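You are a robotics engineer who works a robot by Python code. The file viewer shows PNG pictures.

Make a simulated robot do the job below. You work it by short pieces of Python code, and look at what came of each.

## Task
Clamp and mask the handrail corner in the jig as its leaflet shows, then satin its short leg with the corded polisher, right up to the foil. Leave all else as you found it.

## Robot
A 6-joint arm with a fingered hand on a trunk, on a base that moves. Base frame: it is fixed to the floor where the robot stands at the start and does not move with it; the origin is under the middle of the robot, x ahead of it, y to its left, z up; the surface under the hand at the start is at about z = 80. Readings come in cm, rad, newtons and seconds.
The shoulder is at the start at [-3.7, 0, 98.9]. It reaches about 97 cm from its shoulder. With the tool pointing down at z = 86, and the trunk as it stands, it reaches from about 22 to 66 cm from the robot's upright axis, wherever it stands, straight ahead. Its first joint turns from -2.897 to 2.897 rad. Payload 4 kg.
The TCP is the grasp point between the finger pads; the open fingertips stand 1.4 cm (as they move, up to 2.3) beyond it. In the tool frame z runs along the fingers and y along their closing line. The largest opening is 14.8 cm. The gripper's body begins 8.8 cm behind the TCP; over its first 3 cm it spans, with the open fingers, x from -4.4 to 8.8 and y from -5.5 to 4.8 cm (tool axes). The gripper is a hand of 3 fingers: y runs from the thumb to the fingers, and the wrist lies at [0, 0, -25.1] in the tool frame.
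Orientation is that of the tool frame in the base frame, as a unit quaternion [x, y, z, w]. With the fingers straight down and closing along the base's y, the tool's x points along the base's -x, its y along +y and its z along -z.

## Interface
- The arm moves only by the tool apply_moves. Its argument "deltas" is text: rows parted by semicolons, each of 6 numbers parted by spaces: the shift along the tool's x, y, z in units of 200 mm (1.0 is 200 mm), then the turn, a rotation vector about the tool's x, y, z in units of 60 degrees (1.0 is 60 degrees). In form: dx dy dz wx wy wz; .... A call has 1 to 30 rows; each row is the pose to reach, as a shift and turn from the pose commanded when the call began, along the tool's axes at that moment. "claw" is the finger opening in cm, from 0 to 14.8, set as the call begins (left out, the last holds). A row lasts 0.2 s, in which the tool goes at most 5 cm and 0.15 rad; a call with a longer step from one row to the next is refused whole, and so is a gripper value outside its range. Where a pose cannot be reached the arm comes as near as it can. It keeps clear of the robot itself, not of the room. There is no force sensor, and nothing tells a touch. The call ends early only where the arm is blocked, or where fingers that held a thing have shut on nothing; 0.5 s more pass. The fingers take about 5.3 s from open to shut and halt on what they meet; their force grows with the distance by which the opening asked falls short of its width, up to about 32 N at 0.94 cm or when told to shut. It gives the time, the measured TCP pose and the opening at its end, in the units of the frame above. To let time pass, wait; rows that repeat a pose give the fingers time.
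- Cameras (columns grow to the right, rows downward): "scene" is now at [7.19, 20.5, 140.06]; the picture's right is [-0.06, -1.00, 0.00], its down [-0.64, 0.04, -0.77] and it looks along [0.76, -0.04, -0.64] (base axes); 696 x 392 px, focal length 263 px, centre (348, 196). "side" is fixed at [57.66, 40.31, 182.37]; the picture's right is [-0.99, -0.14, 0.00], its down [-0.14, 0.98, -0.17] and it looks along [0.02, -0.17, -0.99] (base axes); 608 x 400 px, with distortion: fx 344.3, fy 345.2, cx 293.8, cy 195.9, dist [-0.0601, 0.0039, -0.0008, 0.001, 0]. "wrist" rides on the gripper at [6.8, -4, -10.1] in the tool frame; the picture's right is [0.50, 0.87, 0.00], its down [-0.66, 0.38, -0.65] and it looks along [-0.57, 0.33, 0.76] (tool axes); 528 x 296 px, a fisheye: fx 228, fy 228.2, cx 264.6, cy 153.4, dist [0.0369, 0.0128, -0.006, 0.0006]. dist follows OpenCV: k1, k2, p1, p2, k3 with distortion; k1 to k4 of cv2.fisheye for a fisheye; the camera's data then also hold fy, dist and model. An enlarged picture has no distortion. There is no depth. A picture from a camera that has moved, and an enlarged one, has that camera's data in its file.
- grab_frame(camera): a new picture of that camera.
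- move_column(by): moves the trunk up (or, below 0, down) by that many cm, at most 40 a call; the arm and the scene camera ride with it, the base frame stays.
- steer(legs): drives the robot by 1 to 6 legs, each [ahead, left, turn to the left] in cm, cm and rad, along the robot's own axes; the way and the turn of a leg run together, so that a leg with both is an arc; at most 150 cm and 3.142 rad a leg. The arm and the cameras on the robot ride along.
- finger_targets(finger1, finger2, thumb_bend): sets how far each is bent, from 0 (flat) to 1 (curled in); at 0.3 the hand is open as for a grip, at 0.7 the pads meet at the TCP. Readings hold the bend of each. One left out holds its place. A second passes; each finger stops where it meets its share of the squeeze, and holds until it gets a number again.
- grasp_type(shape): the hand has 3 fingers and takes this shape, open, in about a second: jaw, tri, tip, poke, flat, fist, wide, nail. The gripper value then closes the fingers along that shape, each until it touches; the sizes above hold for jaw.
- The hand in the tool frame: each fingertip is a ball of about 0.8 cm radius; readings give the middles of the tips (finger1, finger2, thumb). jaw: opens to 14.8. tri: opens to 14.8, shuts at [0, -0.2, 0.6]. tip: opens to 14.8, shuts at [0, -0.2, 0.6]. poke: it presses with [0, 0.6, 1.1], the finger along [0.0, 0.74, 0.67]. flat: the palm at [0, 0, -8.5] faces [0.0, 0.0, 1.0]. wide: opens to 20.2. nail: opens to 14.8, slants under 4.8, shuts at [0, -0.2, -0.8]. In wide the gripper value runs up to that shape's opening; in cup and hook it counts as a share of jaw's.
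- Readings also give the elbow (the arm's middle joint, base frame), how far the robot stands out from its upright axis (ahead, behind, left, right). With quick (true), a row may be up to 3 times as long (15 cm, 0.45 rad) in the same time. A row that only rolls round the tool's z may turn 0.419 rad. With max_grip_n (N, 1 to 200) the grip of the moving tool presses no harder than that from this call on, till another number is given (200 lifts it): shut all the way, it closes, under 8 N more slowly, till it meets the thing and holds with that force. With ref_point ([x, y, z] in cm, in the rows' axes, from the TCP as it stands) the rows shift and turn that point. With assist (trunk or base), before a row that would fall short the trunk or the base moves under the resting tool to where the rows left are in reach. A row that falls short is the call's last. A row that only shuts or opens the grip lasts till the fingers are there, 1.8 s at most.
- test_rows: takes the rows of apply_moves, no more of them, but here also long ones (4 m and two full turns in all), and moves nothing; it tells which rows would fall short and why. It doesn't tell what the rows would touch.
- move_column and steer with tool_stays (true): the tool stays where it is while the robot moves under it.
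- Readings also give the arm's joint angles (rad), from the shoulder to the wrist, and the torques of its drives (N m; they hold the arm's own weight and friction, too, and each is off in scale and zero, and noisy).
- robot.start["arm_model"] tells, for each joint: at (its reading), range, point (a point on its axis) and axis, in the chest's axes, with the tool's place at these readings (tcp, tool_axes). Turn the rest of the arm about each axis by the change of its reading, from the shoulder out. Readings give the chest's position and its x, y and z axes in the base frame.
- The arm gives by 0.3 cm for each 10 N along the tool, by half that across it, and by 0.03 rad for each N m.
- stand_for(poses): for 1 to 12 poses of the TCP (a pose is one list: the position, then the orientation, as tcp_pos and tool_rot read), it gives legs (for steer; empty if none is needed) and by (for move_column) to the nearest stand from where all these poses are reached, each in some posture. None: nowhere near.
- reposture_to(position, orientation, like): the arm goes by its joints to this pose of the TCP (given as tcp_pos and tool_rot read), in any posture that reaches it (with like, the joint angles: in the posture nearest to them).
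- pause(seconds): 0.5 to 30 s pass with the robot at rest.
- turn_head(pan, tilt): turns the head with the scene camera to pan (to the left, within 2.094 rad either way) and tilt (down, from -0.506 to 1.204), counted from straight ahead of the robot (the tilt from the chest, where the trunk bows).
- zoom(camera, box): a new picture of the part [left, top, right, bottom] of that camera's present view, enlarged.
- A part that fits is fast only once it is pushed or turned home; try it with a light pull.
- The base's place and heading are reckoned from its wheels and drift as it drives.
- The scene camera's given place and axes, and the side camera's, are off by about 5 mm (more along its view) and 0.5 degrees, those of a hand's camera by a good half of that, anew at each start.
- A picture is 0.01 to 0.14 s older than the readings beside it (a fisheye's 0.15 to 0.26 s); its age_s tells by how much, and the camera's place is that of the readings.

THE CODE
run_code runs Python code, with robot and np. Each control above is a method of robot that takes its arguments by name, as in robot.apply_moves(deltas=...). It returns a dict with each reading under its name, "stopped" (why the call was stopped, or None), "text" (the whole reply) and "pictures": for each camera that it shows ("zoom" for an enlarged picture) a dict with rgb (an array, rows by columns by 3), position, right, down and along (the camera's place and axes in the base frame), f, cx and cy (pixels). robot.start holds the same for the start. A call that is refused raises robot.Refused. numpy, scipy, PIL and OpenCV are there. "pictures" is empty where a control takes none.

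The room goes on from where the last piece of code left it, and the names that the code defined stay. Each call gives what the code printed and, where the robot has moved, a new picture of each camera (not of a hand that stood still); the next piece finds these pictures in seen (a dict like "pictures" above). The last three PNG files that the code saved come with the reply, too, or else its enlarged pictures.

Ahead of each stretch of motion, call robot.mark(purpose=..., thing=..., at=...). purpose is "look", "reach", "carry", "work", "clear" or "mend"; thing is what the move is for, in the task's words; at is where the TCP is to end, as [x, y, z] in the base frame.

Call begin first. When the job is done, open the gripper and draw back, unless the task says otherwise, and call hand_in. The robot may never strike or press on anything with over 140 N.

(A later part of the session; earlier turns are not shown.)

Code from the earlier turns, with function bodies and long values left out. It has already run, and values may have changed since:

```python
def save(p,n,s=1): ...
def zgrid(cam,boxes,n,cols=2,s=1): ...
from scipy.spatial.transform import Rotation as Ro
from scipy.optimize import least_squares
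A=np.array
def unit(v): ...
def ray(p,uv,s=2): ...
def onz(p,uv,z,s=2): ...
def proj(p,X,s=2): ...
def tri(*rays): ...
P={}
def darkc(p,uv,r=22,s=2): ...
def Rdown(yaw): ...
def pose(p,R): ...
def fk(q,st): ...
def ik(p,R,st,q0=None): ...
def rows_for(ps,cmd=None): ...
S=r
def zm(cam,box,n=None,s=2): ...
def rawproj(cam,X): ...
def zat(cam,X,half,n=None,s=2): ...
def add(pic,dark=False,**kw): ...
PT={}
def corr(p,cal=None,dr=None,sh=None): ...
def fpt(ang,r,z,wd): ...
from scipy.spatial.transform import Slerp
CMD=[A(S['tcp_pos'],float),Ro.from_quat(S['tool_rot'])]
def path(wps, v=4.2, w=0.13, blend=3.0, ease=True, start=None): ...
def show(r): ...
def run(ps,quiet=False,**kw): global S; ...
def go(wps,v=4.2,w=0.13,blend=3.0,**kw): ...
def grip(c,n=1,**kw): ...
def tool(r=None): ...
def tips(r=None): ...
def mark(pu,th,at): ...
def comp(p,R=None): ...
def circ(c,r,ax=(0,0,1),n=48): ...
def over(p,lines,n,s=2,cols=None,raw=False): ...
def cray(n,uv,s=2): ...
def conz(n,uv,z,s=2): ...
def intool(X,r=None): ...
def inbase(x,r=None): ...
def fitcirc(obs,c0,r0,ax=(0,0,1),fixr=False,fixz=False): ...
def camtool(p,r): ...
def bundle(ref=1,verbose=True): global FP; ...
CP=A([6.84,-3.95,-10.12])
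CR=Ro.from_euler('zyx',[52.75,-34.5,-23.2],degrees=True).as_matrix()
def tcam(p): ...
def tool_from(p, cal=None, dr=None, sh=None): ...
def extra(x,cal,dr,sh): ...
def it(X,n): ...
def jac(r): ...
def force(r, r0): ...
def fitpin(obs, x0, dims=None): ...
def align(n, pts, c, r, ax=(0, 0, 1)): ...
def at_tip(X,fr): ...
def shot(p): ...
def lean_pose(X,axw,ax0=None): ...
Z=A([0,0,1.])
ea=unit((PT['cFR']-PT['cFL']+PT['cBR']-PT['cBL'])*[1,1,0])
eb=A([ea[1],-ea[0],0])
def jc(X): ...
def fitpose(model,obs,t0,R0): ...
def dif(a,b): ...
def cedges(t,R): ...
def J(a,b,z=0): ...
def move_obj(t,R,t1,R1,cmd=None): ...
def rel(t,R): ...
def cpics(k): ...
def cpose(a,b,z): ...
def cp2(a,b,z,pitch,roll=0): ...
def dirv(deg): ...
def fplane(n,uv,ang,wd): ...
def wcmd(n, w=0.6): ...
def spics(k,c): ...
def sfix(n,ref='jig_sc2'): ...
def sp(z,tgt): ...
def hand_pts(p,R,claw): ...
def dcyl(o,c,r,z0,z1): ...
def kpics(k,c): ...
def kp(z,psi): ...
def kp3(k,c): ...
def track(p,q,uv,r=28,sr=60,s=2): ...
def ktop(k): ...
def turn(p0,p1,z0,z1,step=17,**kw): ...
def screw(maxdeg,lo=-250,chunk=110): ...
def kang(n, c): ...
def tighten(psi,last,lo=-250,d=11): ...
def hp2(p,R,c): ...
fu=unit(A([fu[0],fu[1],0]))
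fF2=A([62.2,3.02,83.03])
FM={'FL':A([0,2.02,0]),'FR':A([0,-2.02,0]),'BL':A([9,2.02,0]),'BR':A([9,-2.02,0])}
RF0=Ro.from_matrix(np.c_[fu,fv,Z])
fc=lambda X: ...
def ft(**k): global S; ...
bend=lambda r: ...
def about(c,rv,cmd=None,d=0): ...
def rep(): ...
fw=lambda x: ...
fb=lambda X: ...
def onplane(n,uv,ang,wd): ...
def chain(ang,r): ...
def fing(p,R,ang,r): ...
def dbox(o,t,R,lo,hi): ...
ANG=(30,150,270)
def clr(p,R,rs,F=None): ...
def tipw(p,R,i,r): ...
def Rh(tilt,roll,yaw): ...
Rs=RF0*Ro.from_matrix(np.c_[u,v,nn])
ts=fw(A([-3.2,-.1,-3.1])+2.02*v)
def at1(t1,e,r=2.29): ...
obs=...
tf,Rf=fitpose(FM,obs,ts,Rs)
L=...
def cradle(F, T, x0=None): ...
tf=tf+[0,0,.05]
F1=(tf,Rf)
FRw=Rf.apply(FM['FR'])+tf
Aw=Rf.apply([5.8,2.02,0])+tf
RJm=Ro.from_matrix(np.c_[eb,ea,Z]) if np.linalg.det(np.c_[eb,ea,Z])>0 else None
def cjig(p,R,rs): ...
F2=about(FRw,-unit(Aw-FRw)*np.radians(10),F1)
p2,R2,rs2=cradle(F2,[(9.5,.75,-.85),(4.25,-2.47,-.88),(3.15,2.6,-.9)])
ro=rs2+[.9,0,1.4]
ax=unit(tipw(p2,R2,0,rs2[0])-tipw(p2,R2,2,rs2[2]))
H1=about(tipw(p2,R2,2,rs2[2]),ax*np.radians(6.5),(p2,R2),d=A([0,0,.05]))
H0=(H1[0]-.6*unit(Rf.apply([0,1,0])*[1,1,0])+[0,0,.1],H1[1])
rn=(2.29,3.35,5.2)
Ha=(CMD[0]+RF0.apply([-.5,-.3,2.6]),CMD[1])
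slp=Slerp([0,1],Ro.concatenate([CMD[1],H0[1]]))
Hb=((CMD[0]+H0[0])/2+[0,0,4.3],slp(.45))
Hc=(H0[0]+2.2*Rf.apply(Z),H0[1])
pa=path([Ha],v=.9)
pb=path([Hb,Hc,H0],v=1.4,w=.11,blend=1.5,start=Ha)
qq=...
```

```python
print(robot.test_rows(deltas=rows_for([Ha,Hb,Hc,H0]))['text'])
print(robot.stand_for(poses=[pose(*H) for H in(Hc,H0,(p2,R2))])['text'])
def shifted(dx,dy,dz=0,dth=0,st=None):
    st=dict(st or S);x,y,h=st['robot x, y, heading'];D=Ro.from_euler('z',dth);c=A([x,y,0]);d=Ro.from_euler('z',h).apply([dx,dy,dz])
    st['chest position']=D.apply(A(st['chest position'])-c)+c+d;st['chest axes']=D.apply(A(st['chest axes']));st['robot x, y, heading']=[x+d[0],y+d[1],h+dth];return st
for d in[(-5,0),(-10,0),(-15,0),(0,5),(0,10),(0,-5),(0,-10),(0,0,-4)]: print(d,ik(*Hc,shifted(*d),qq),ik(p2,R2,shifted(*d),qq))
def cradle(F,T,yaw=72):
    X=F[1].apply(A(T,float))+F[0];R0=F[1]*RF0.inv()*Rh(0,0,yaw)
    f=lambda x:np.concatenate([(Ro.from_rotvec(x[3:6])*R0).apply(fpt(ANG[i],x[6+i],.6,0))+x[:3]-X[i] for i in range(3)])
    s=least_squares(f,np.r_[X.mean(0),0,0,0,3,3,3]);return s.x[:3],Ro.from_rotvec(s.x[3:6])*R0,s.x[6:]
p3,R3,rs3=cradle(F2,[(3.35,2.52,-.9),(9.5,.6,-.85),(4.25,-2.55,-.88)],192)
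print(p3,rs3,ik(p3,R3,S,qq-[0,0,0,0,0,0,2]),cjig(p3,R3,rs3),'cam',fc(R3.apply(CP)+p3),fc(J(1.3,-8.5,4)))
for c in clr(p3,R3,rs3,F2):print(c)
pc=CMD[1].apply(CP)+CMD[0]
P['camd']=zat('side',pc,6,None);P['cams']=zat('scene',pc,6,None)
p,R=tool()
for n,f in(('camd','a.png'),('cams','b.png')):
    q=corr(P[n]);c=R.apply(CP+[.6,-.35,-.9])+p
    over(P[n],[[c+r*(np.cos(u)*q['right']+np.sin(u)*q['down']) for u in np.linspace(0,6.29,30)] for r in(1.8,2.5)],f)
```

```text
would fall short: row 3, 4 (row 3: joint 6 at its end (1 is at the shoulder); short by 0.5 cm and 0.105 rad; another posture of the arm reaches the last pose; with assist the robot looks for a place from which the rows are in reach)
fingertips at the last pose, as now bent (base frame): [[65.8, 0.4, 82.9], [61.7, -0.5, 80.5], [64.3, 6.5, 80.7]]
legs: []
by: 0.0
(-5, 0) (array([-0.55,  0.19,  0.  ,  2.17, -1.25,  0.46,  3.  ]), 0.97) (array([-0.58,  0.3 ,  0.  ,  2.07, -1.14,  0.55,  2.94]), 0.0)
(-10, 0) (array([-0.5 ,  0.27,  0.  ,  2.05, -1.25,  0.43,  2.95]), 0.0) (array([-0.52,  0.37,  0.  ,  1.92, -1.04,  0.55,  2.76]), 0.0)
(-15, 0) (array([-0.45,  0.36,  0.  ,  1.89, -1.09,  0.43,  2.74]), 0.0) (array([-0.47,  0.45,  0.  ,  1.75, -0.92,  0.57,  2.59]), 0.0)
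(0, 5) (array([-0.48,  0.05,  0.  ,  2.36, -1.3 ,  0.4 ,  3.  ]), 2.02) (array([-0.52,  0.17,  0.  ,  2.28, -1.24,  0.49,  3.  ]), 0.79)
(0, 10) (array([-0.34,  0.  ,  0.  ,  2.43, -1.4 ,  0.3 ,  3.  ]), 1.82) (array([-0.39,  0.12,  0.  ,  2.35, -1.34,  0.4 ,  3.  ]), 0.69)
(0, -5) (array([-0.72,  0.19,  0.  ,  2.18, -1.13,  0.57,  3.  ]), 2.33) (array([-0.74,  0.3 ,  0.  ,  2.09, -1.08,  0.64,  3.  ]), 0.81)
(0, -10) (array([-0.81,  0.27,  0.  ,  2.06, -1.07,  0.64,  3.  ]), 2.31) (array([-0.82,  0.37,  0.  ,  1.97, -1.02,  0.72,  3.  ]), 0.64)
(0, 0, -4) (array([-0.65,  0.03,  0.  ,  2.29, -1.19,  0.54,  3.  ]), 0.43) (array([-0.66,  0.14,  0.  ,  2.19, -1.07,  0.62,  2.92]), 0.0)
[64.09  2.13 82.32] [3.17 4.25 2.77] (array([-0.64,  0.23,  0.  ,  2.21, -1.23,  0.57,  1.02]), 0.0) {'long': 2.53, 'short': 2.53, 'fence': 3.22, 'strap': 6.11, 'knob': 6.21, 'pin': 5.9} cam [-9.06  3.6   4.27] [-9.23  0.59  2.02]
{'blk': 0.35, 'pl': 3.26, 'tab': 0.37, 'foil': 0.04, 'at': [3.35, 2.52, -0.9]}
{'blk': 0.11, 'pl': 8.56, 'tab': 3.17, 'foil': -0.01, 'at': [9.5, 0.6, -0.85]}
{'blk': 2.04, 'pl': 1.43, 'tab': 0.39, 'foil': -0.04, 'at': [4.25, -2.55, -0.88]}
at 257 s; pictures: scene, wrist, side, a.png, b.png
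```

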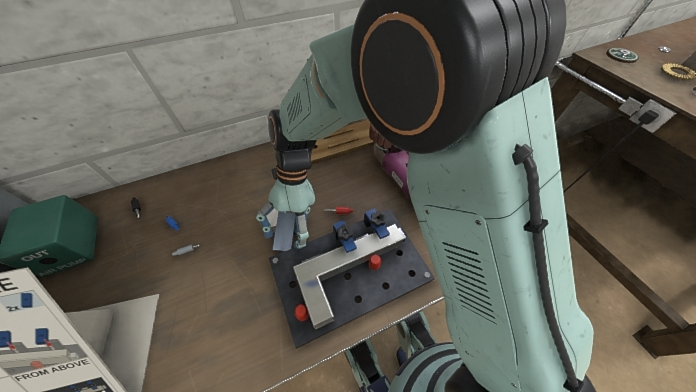

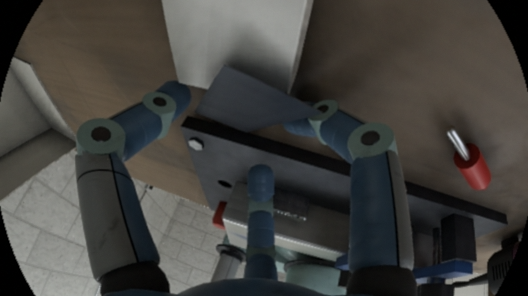

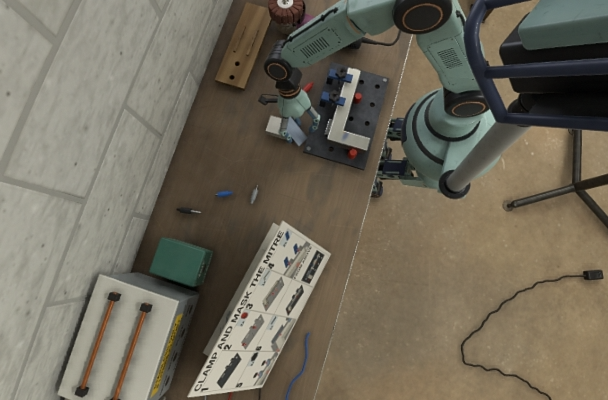

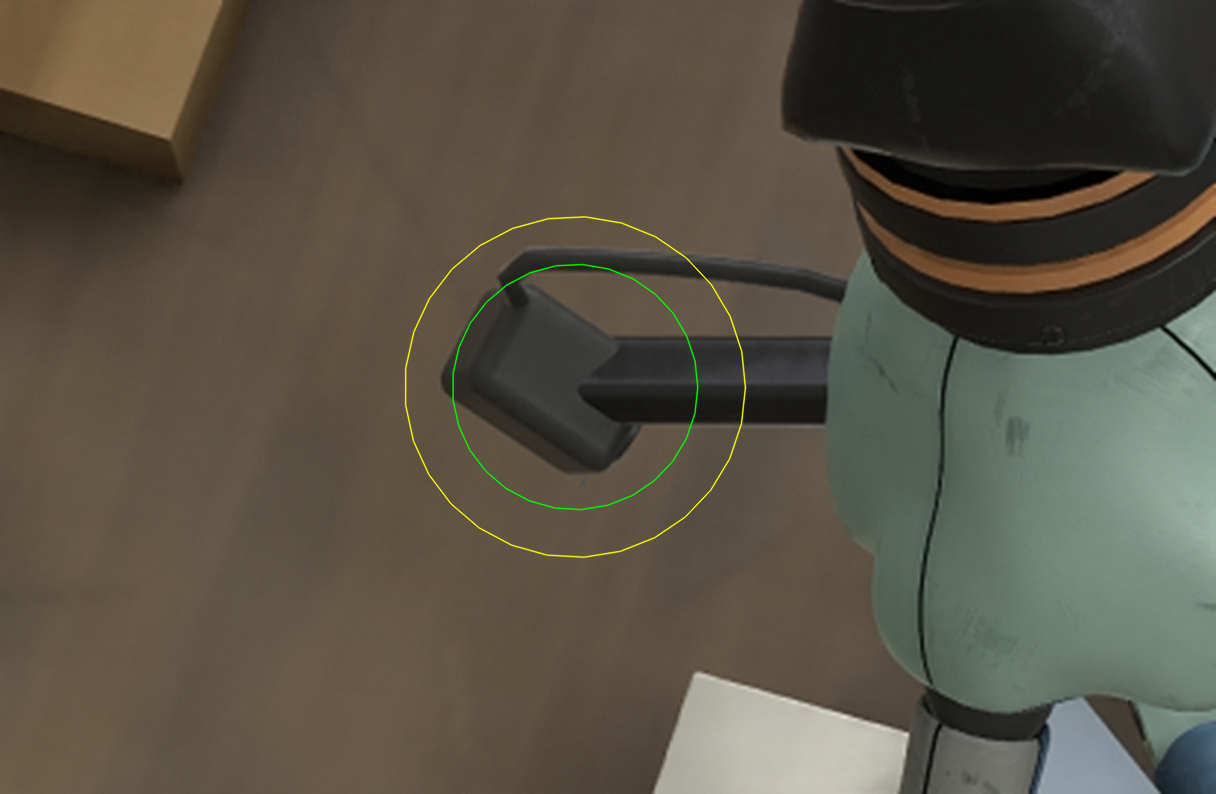

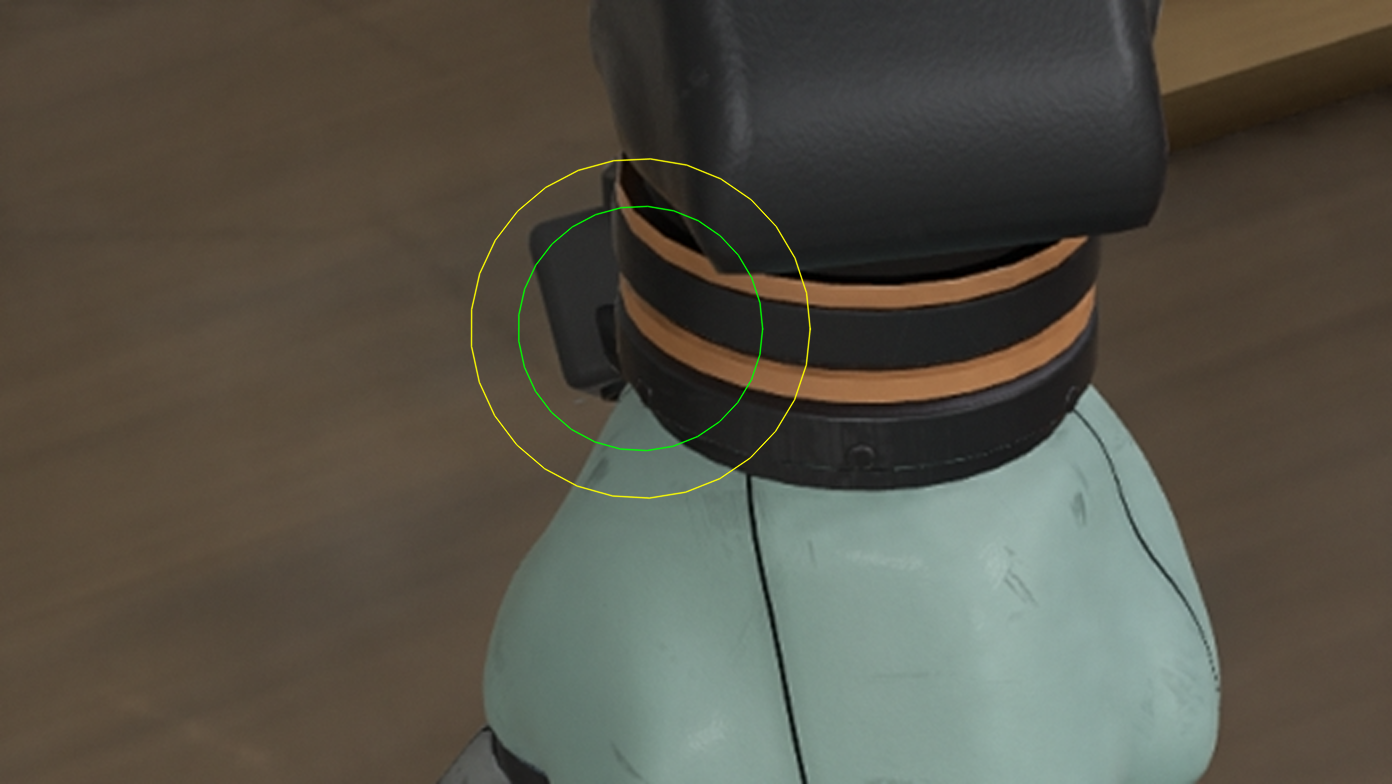

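```python
p2,R2,rs2=cradle(F2,[(3.4,2.48,-.9),(9.5,.6,-.85),(4.25,-2.56,-.88)],192)
ro=rs2+[1.4,.9,0]
ax=unit(tipw(p2,R2,1,rs2[1])-tipw(p2,R2,0,rs2[0]))
H1=about(tipw(p2,R2,0,rs2[0]),ax*np.radians(6.5),(p2,R2),d=A([0,0,.05]))
H0=(H1[0]-.55*unit(Rf.apply([0,1,0])*[1,1,0])+[0,0,.1],H1[1])
print(rs2)
for H in(H0,H1):
    print(ik(*H,S,qq-[0,0,0,0,0,0,2]),cjig(*H,ro))
    for c in clr(*H,ro,F1):print(c)
Ha=(CMD[0]+RF0.apply([-.2,.2,4.2]),Rh(12,12,8))
Hb=(fw([2,-.6,4.2]),Rh(0,0,90))
Hc=(H0[0]+2.6*Rf.apply(Z)+[0,0,.3],H0[1])
Hd=(H0[0]+1.6*Rf.apply(Z),H0[1])
pa=path([(CMD[0]+RF0.apply([-.35,-.3,1.5]),CMD[1]),Ha],v=1.2,blend=1);pb=path([Hb,Hc,Hd],v=1.6,w=.14,blend=1.5,start=Ha)
print(len(pa),len(pb))
for q in pa: print([(min(c['blk'],c['pl'],c['tab']),c['foil']) for c in clr(*q,rn,F1)])
qq=None
for i,q in enumerate(pb):
    rr=A(rn)+np.clip(ro-rn,-.26*i-1,.26*i+1);qq,e=ik(*q,S,qq)
    print([(min(c['blk'],c['pl'],c['tab']),c['foil']) for c in clr(*q,rr,F1)],min(cjig(*q,rr).values()),qq,e)
```

```text
[3.11 4.23 2.79]
(array([-0.62,  0.19,  0.  ,  2.32, -1.56,  0.48,  1.32]), 0.0) {'long': 0.92, 'short': 0.92, 'fence': 2.85, 'strap': 5.1, 'knob': 5.22, 'pin': 4.66}
{'blk': 0.86, 'pl': 2.8, 'tab': 0.3, 'foil': 0.42, 'at': [2.75, 2.92, -1.11]}
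{'blk': 0.76, 'pl': 9.22, 'tab': 3.8, 'foil': 0.72, 'at': [10.54, 0.15, 0.09]}
{'blk': 2.06, 'pl': 0.94, 'tab': 0.1, 'foil': 0.49, 'at': [4.48, -3.2, -0.64]}
(array([-0.62,  0.21,  0.  ,  2.3 , -1.55,  0.49,  1.31]), 0.0) {'long': 1.22, 'short': 1.22, 'fence': 3.05, 'strap': 5.61, 'knob': 5.77, 'pin': 4.88}
{'blk': 0.93, 'pl': 2.93, 'tab': 0.2, 'foil': 0.97, 'at': [2.67, 3.44, -1.31]}
{'blk': 0.64, 'pl': 9.4, 'tab': 3.7, 'foil': 0.64, 'at': [10.46, 0.66, -0.1]}
{'blk': 1.79, 'pl': 0.96, 'tab': -0.0, 'foil': 0.07, 'at': [4.4, -2.69, -0.83]}
6 23
[(0.63, 0.3), (1.17, 2.69), (0.79, 0.57)]
[(1.32, 0.37), (1.86, 3.33), (1.17, 0.97)]
[(1.81, 0.85), (2.87, 4.17), (1.77, 1.83)]
[(2.11, 1.6), (3.86, 4.94), (2.5, 2.77)]
[(2.49, 2.2), (4.52, 5.47), (3.04, 3.39)]
[(2.71, 2.52), (4.85, 5.75), (3.33, 3.7)]
[(2.18, 1.98), (5.03, 6.36), (3.42, 3.5)] 3.97 [-0.3   0.27  0.    1.84  0.19  1.03  2.07] 0.0
[(1.88, 1.72), (5.03, 6.43), (3.61, 3.6)] 3.97 [-0.32  0.27  0.    1.83  0.17  1.03  2.01] 0.0
[(1.62, 1.43), (4.99, 6.43), (3.84, 3.74)] 4.17 [-0.33  0.27  0.    1.82  0.13  1.03  1.91] 0.0
[(1.59, 1.18), (4.95, 6.39), (4.03, 3.84)] 4.45 [-0.35  0.27  0.    1.82  0.1   1.02  1.81] 0.0
[(1.67, 0.96), (4.87, 6.14), (4.15, 3.91)] 4.9 [-0.36  0.27  0.    1.82  0.07  1.01  1.71] 0.0
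[(1.83, 0.88), (4.82, 5.84), (4.22, 3.96)] 4.92 [-0.38  0.26  0.    1.82  0.03  1.    1.61] 0.0
[(2.02, 0.9), (4.88, 5.5), (4.27, 4.0)] 4.71 [-0.39  0.26  0.    1.82  0.    0.98  1.51] 0.0
[(2.21, 0.95), (5.09, 5.1), (4.34, 4.05)] 4.75 [-0.4   0.25  0.    1.83 -0.03  0.96  1.4 ] 0.0
[(2.41, 1.21), (5.08, 4.66), (4.37, 4.08)] 5.03 [-0.42  0.24  0.    1.84 -0.06  0.94  1.3 ] 0.0
[(2.6, 1.65), (4.65, 4.18), (4.37, 4.09)] 5.53 [-0.43  0.23  0.    1.86 -0.08  0.91  1.19] 0.0
[(2.78, 2.14), (4.31, 3.67), (4.35, 4.07)] 6.19 [-0.43  0.22  0.    1.87 -0.1   0.88  1.08] 0.0
[(2.78, 2.45), (4.15, 3.31), (4.27, 3.92)] 6.78 [-0.45  0.21  0.    1.9  -0.16  0.85  1.01] 0.0
[(2.6, 2.56), (4.1, 3.12), (4.18, 3.67)] 6.63 [-0.48  0.2   0.    1.93 -0.25  0.81  0.98] 0.0
[(2.37, 2.59), (4.05, 2.97), (4.1, 3.41)] 5.88 [-0.51  0.19  0.    1.97 -0.35  0.77  0.96] 0.0
[(2.13, 2.57), (3.98, 2.87), (3.91, 3.14)] 5.17 [-0.54  0.17  0.    2.01 -0.45  0.73  0.95] 0.0
[(1.87, 2.49), (3.88, 2.82), (3.57, 2.87)] 4.54 [-0.57  0.16  0.    2.06 -0.57  0.68  0.95] 0.0
[(1.59, 2.34), (3.76, 2.81), (3.26, 2.58)] 4.0 [-0.59  0.15  0.    2.11 -0.7   0.64  0.96] 0.0
[(1.4, 2.14), (3.64, 2.79), (3.0, 2.3)] 3.57 [-0.61  0.14  0.    2.16 -0.84  0.6   0.99] 0.0
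[(1.4, 1.88), (3.52, 2.75), (2.8, 2.05)] 3.26 [-0.63  0.13  0.    2.22 -1.    0.56  1.03] 0.0
[(1.59, 1.58), (3.44, 2.69), (2.65, 1.85)] 3.08 [-0.64  0.12  0.    2.27 -1.18  0.53  1.09] 0.0
[(1.92, 1.21), (3.35, 2.56), (2.51, 1.66)] 3.05 [-0.64  0.11  0.    2.32 -1.38  0.51  1.17] 0.0
[(1.69, 0.55), (2.68, 1.9), (2.02, 1.06)] 2.52 [-0.64  0.13  0.    2.33 -1.46  0.5   1.22] 0.0
[(1.52, 0.2), (2.19, 1.47), (1.53, 0.7)] 2.08 [-0.63  0.15  0.    2.33 -1.48  0.5   1.25] 0.0
at 257 s; pictures: none, as the robot has not moved
```

```python
ro=rs2+[1.7,.9,0]
Ha=(Ha[0]+[0,0,.5],Ha[1]);Hb=(Hb[0]+[0,0,.5],Hb[1])
pa=path([(CMD[0]+RF0.apply([-.35,-.3,1.5]),CMD[1]),Ha],v=1.2,blend=1);pb=path([Hb,Hc],v=1.6,w=.14,blend=1.5,start=Ha)
print(robot.test_rows(deltas=rows_for((pa+pb)[-30:]))['text'])
mark('mend','foil',H1[0])
run(pa,quiet=True)
ft(finger1=bend(ro[0]),finger2=bend(ro[1]),thumb_bend=bend(ro[2]))
run(pb)
def look(n,c=(1,0,-1),h=6):
    P[n]=zat('wrist',fw(c),h,'a.png');wcmd(n)
    P[n+'d']=zat('side',fF2+3*fu,9,'b.png')
    P[n+'s']=zat('scene',fF2+2*fu,7,'c.png')
    f=A(S['fingertips']);print(fc(tips()),np.hypot(f[:,0],f[:,1]))
look('g4')
```

```text
every row is in reach
fingertips at the last pose, as now bent (base frame): [[63.3, 3.7, 84.0], [65.6, 0.1, 86.2], [59.2, -1.4, 82.5]]
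t 261.0 tcp [61.38, 1.54, 86.96] err [-0.02 -0.19 -0.14] rot [ 0.28 -0.04 -0.05] w 5.13 stopped None
  bend [0.49, 0.46, 0.59] tips [[4.15, 2.45, 0.56], [-4.49, 2.63, 0.68], [0.0, -2.83, 0.6]] 
  q [-0.293, 0.257, 0.0, 1.84, 0.213, 1.04, 2.1] tau [-0.34, -22.76, 0.88, -8.72, 0.24, 0.36, -0.02] chest [15.76, -8.88, 99.52]
t 265.7 tcp [62.72, 1.56, 84.96] err [ 0.01 -0.17  0.04] rot [-0.25 -0.06  0.19] w 5.25 stopped None
  bend [0.48, 0.46, 0.59] tips [[4.22, 2.41, 0.58], [-4.49, 2.63, 0.68], [0.0, -2.83, 0.6]] 
  q [-0.644, 0.112, 0.0, 2.334, -1.419, 0.51, 1.185] tau [-0.5, -17.24, 0.64, -7.16, -0.22, 0.51, 0.0] chest [15.75, -8.87, 99.52]
[[ 0.41  3.33  0.56]
 [ 5.21 -3.01  4.12]
 [-0.81 -3.29  0.43]] [4.86 5.2  2.83]
at 266 s; pictures: scene, wrist, side, a.png, b.png, c.png
```

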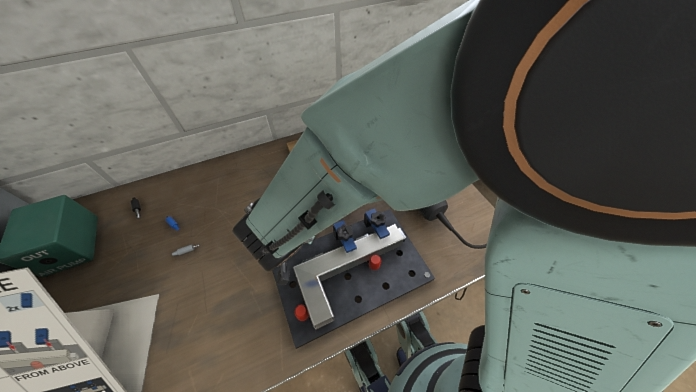

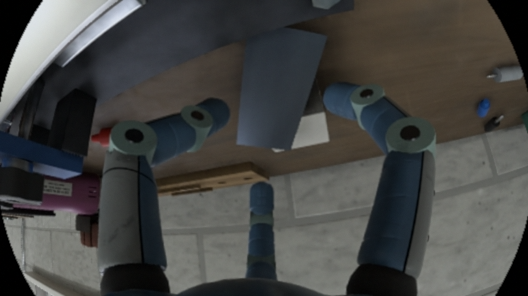

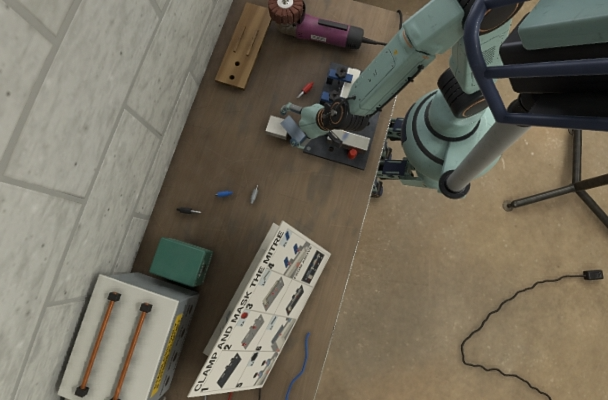

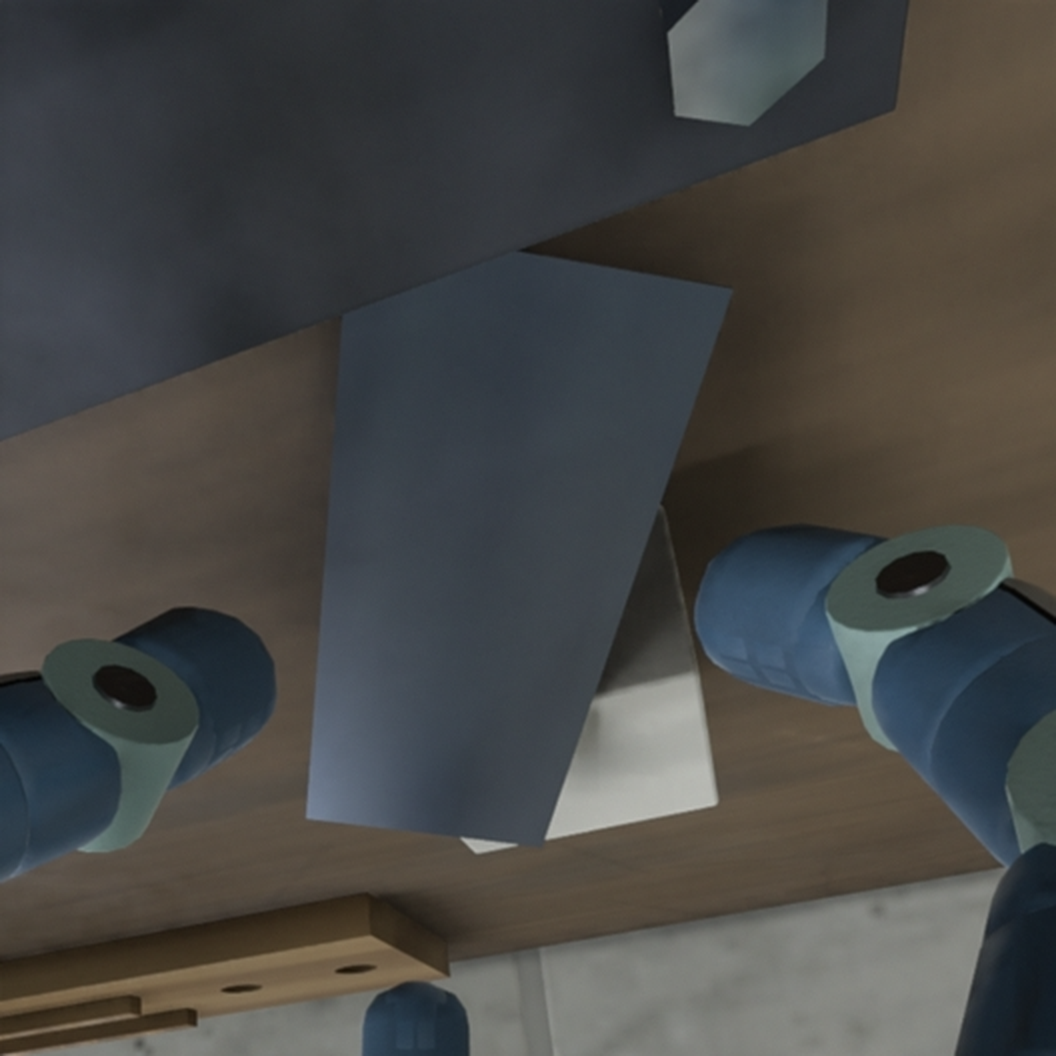

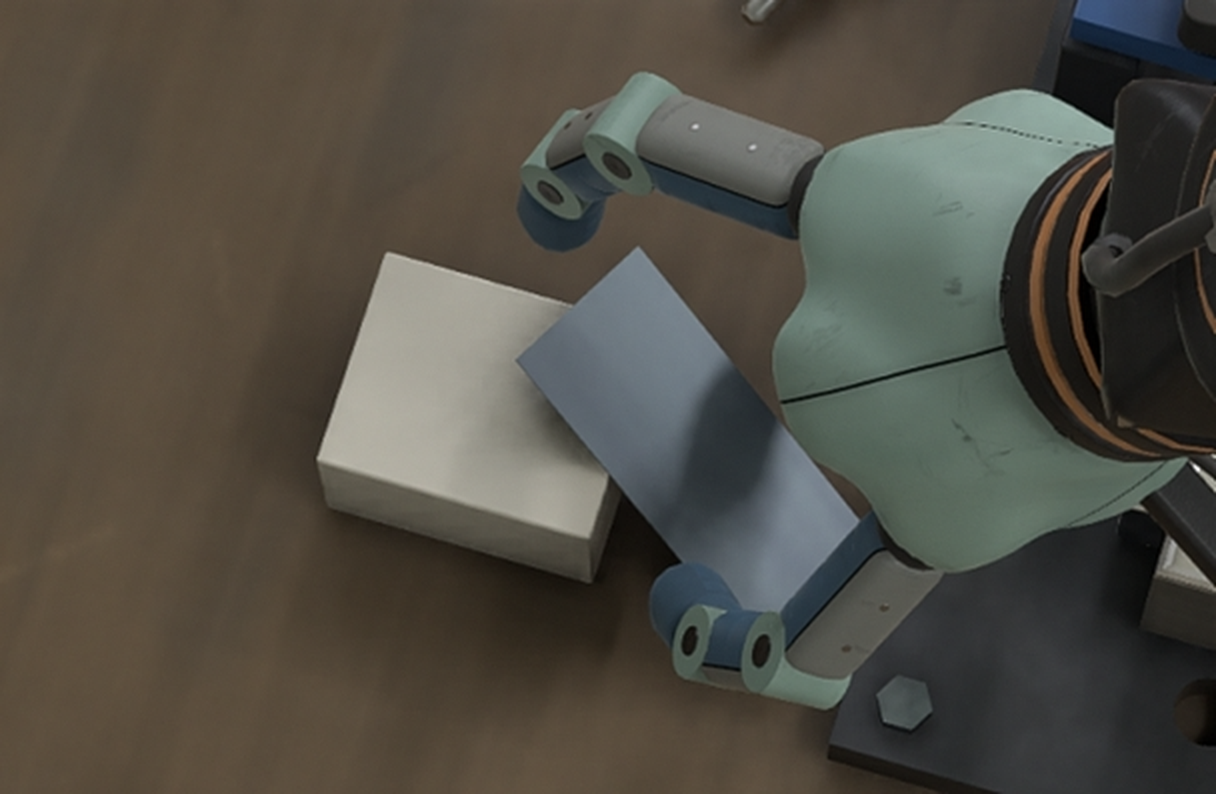

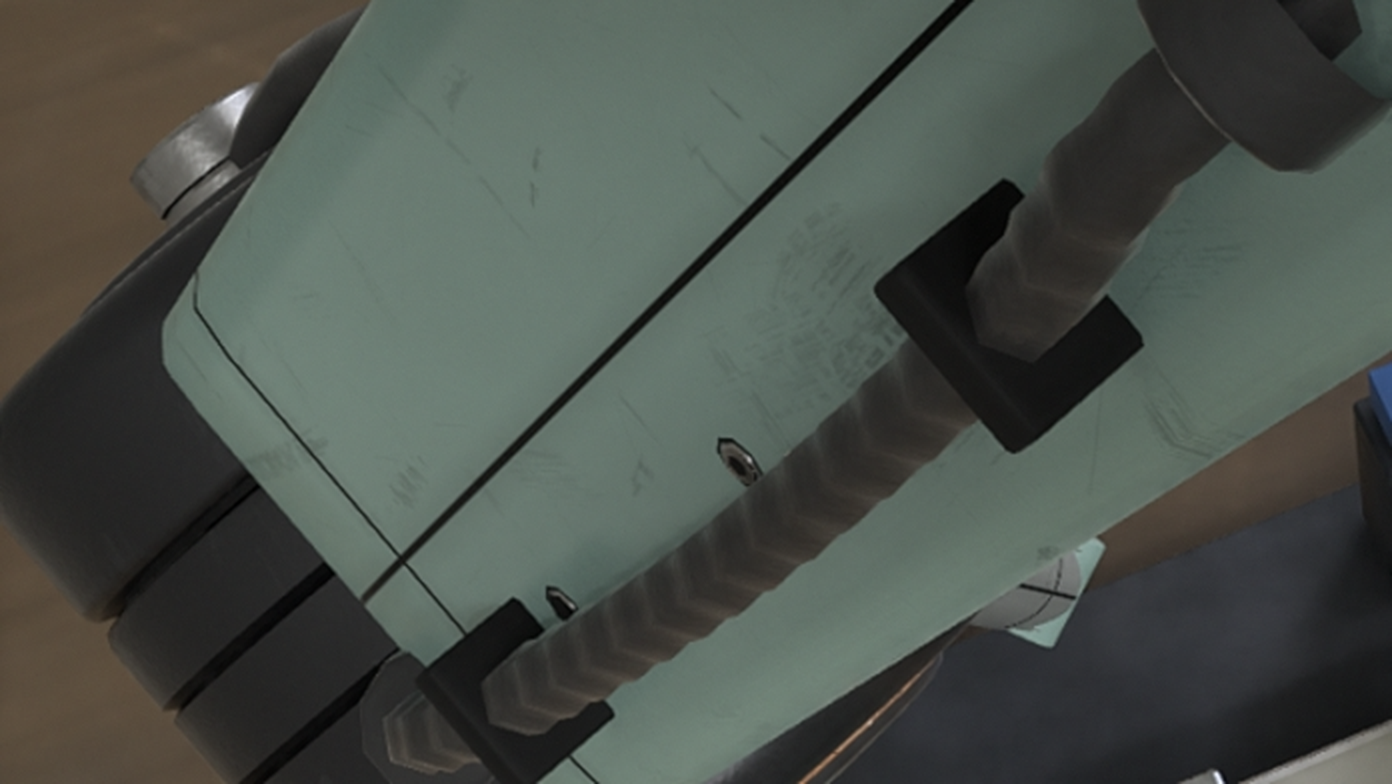

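```python
def wpure(n):
    p=P[n];t=CMD[0];R=CMD[1].as_matrix();M=R@CR
    q=dict(p);q.update(position=t+R@CP,right=M[:,0],down=M[:,1],along=M[:,2]);P[n]=q
wpure('g4')
ob={'FL':(734,289),'BL':(543,846),'BR':(307,818)}
q=corr(P['g4'])
s=least_squares(lambda d:np.concatenate([proj(q,Rf.apply(FM[k])+tf+d)-A(uv) for k,uv in ob.items()]),np.zeros(3));print('offset (foil frame)',Rf.inv().apply(s.x),s.x,np.round(s.fun))
t_,R_=fitpose(FM,{'g4':ob,'g4d':{'BL':(515,361),'BR':(639,246)},'g3d':{'FL':(773,669)}},tf,Rf);print([fc(R_.apply(FM[k])+t_) for k in FM])
for q in path([Hd,H0,H1],v=.7,blend=.3): print([(min(c['blk'],c['pl'],c['tab']),c['foil']) for c in clr(*q,ro,(tf+s.x,Rf))])
```

```text
offset (foil frame) [-0.21 -0.01  0.11] [-0.2   0.12  0.02] [ 0. -0. -2.  2.  2. -2.]
res [-2.  2. -2. -1.  3.  1.  3.  0.  0.  3. -1.  3.]
[array([-1.48,  3.72, -2.44]), array([-3.18,  0.13, -3.18]), array([ 5.7 , -0.4 ,  1.09]), array([ 4.  , -3.99,  0.36])]
[(2.01, 1.01), (3.17, 2.39), (2.38, 1.38)]
[(1.83, 0.68), (2.74, 2.0), (2.09, 1.02)]
[(1.6, 0.35), (2.1, 1.48), (1.45, 0.57)]
[(0.98, 0.39), (1.49, 1.1), (0.83, 0.36)]
[(0.38, 0.64), (0.89, 0.93), (0.23, 0.45)]
[(0.19, 1.0), (0.68, 0.88), (0.04, 0.27)]
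[(0.15, 1.22), (0.64, 0.85), (-0.0, 0.09)]
at 266 s; pictures: none, as the robot has not moved
```

```python
off=A([-.1,.08,0]);sh=lambda H:(H[0]+off,H[1])
Hd,H0,H1=sh(Hd),sh(H0),sh(H1);p2=p2+off
r0=S
go([Hd,H0,H1],v=.7,blend=.3)
look('g5');wpure('g5');print(force(S,r0))
```

```text
t 267.6 tcp [64.09, 1.89, 82.46] err [ 0.05 -0.24  0.28] rot [-0.54  0.1   0.1 ] w 5.34 stopped None
  bend [0.48, 0.46, 0.58] tips [[4.17, 2.52, 0.54], [-4.49, 2.63, 0.68], [-0.04, -2.86, 0.56]] 
  q [-0.628, 0.201, 0.0, 2.299, -1.511, 0.499, 1.278] tau [-0.98, -11.89, 0.65, -4.67, 0.14, -1.12, 0.13] chest [15.84, -9.02, 99.4]
[[ 1.79  3.9  -1.87]
 [ 6.52 -2.47  1.62]
 [ 0.47 -2.8  -2.02]] [4.87 5.2  2.86]
[  1.48   2.47 -12.54]
at 268 s; pictures: scene, wrist, side, a.png, b.png, c.png
```

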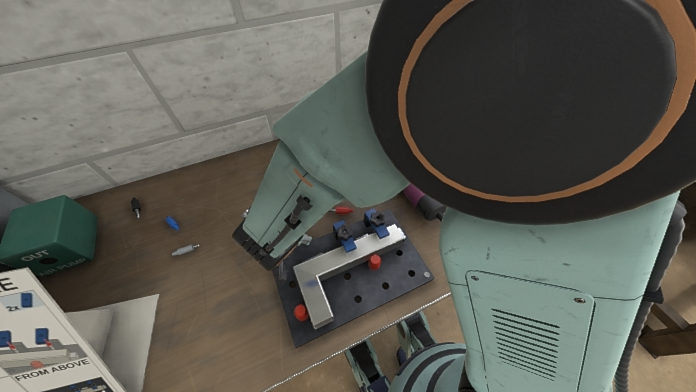

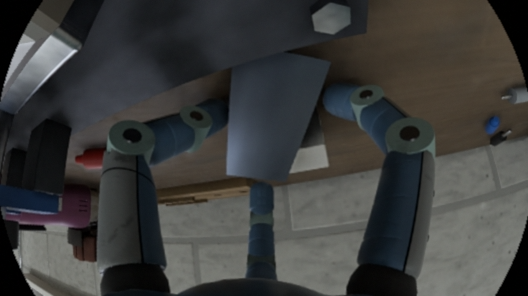

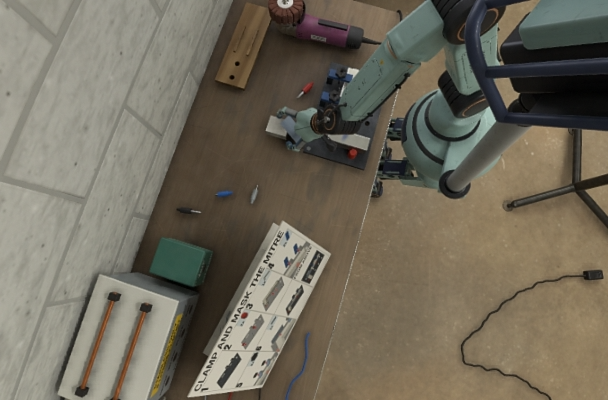

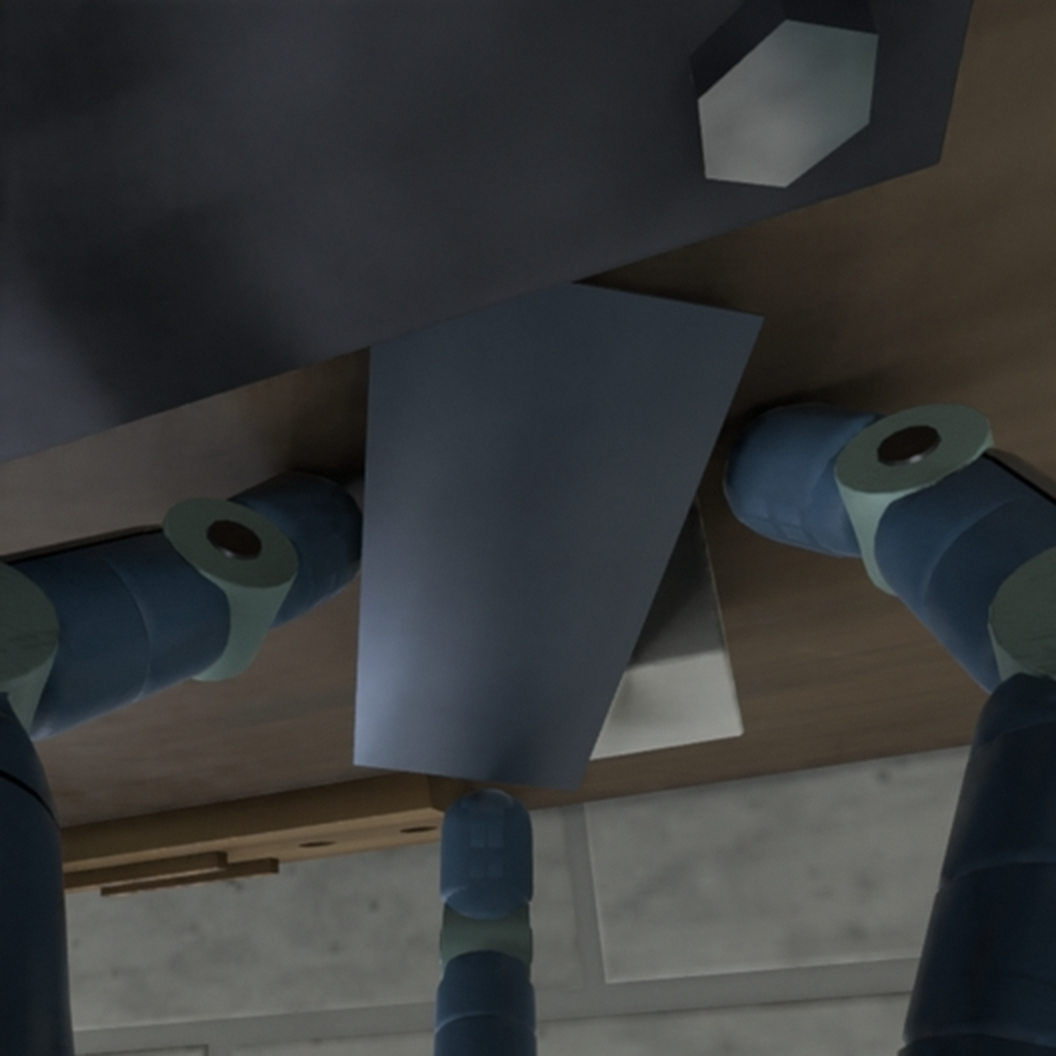

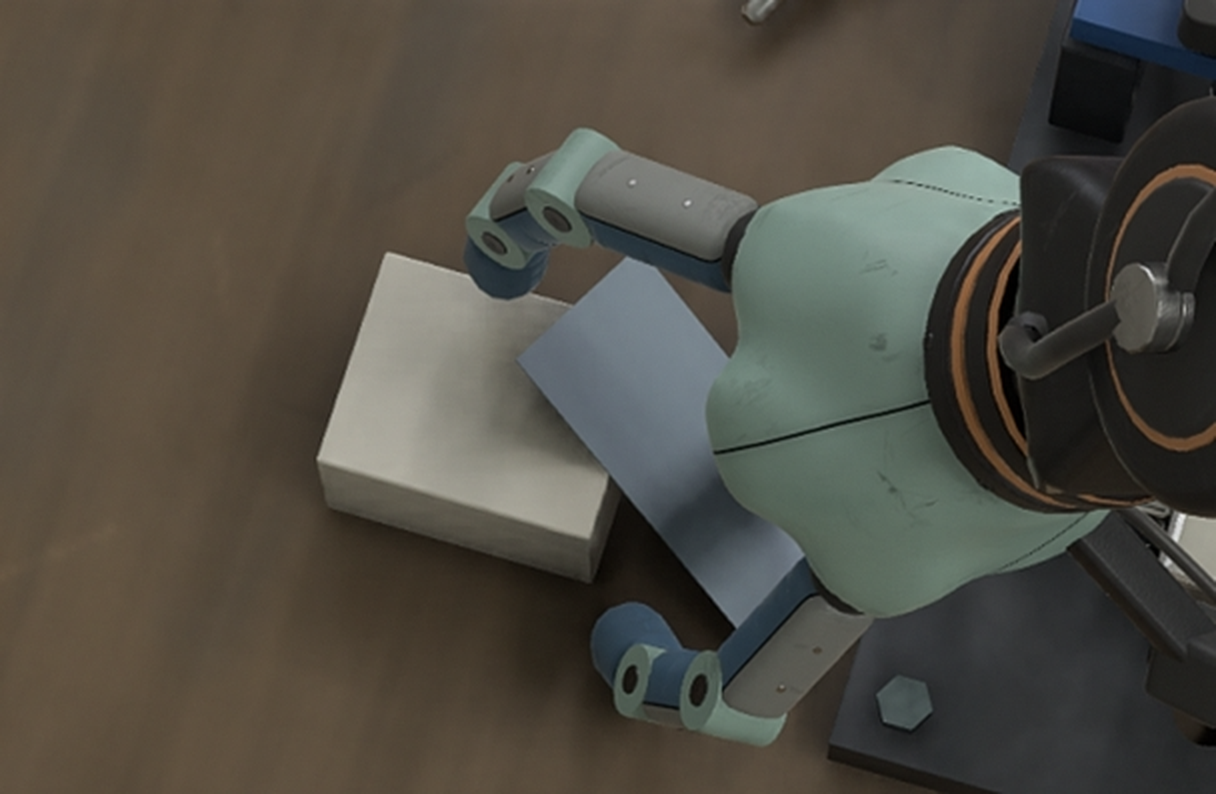

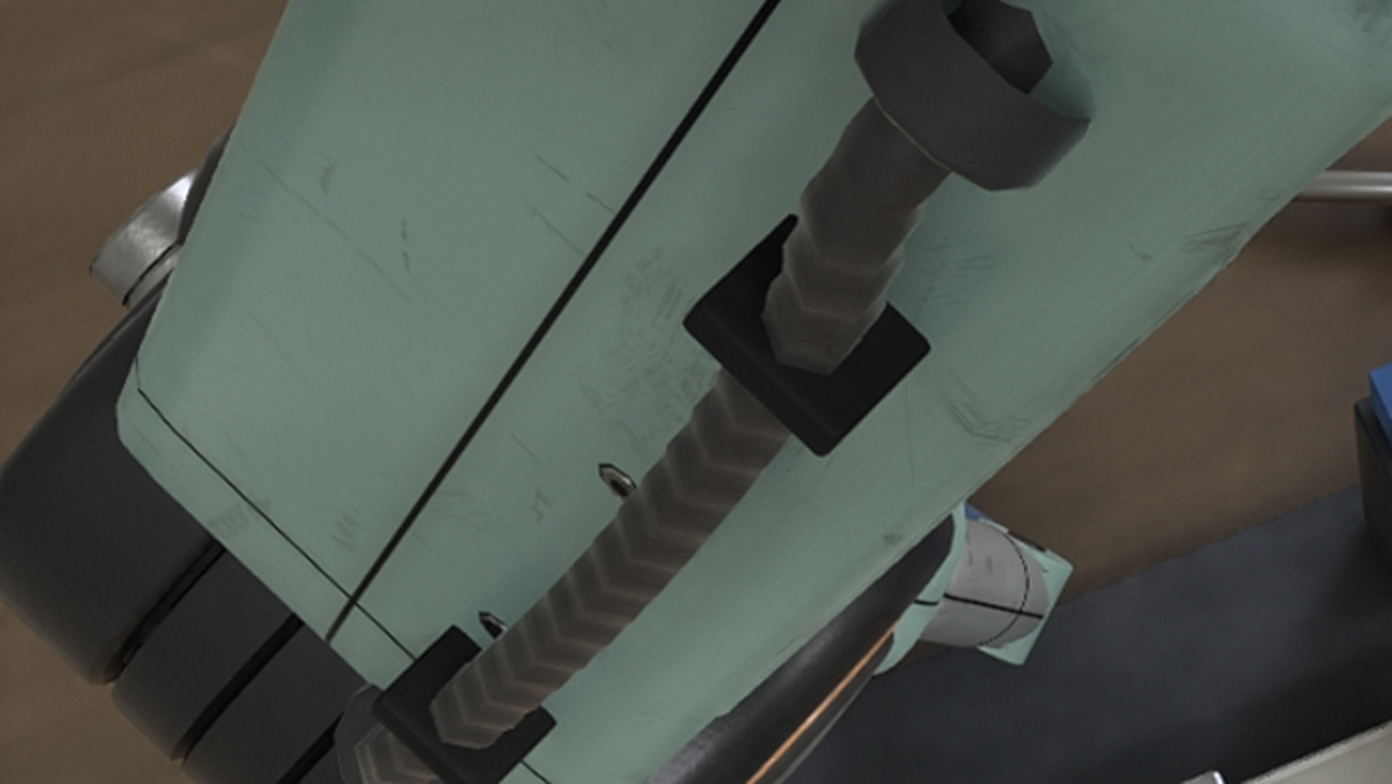

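```python
def hoff(n,ob,F):
    q=corr(P[n]);s=least_squares(lambda d:np.concatenate([proj(q,F[1].apply(FM[k])+F[0]+d)-A(uv) for k,uv in ob.items()]),np.zeros(3));print('hand is off by',np.round(-s.x,2),np.round(s.fun));return -s.x
d=hoff('g5',{'FL':(765,317),'BL':(577,790),'BR':(354,765)},F1)
rr=[4.87,5.2,2.86]
for c in clr(CMD[0]+d,CMD[1],rr,F1):print(c)
print(S['joint torques'],r0['joint torques'])
q=corr(P['g5']);L=[]
for a,r in zip(ANG,rr):
    for o in fing(*CMD,a,r)[[0,5,11]]:
        e=unit(o[:3]-q['position']);e1=unit(np.cross(e,q['down']));e2=np.cross(e,e1)
        L.append([o[:3]+o[3]*(np.cos(u)*e1+np.sin(u)*e2) for u in np.linspace(0,6.29,30)])
over(P['g5'],L,'a.png')
P['g5z']=zat('wrist',tips()[2],2.2,'b.png')
P['g5c']=zat('side',CMD[1].apply(CP)+CMD[0],6,'c.png')
```

```text
hand is off by [ 0.04 -0.29  0.21] [-3. -2.  1.  4.  4.  0.]
{'blk': 1.08, 'pl': 3.0, 'tab': 0.35, 'foil': 1.0, 'at': [2.6, 3.57, -1.14]}
{'blk': 0.88, 'pl': 9.51, 'tab': 3.94, 'foil': 0.86, 'at': [10.68, 0.52, 0.11]}
{'blk': 1.87, 'pl': 1.11, 'tab': 0.18, 'foil': 0.2, 'at': [4.53, -2.9, -0.63]}
[-0.98, -11.89, 0.65, -4.67, 0.14, -1.12, 0.13] [-0.5, -17.24, 0.64, -7.16, -0.22, 0.51, 0.0]
at 268 s; pictures: a.png, b.png, c.png
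```

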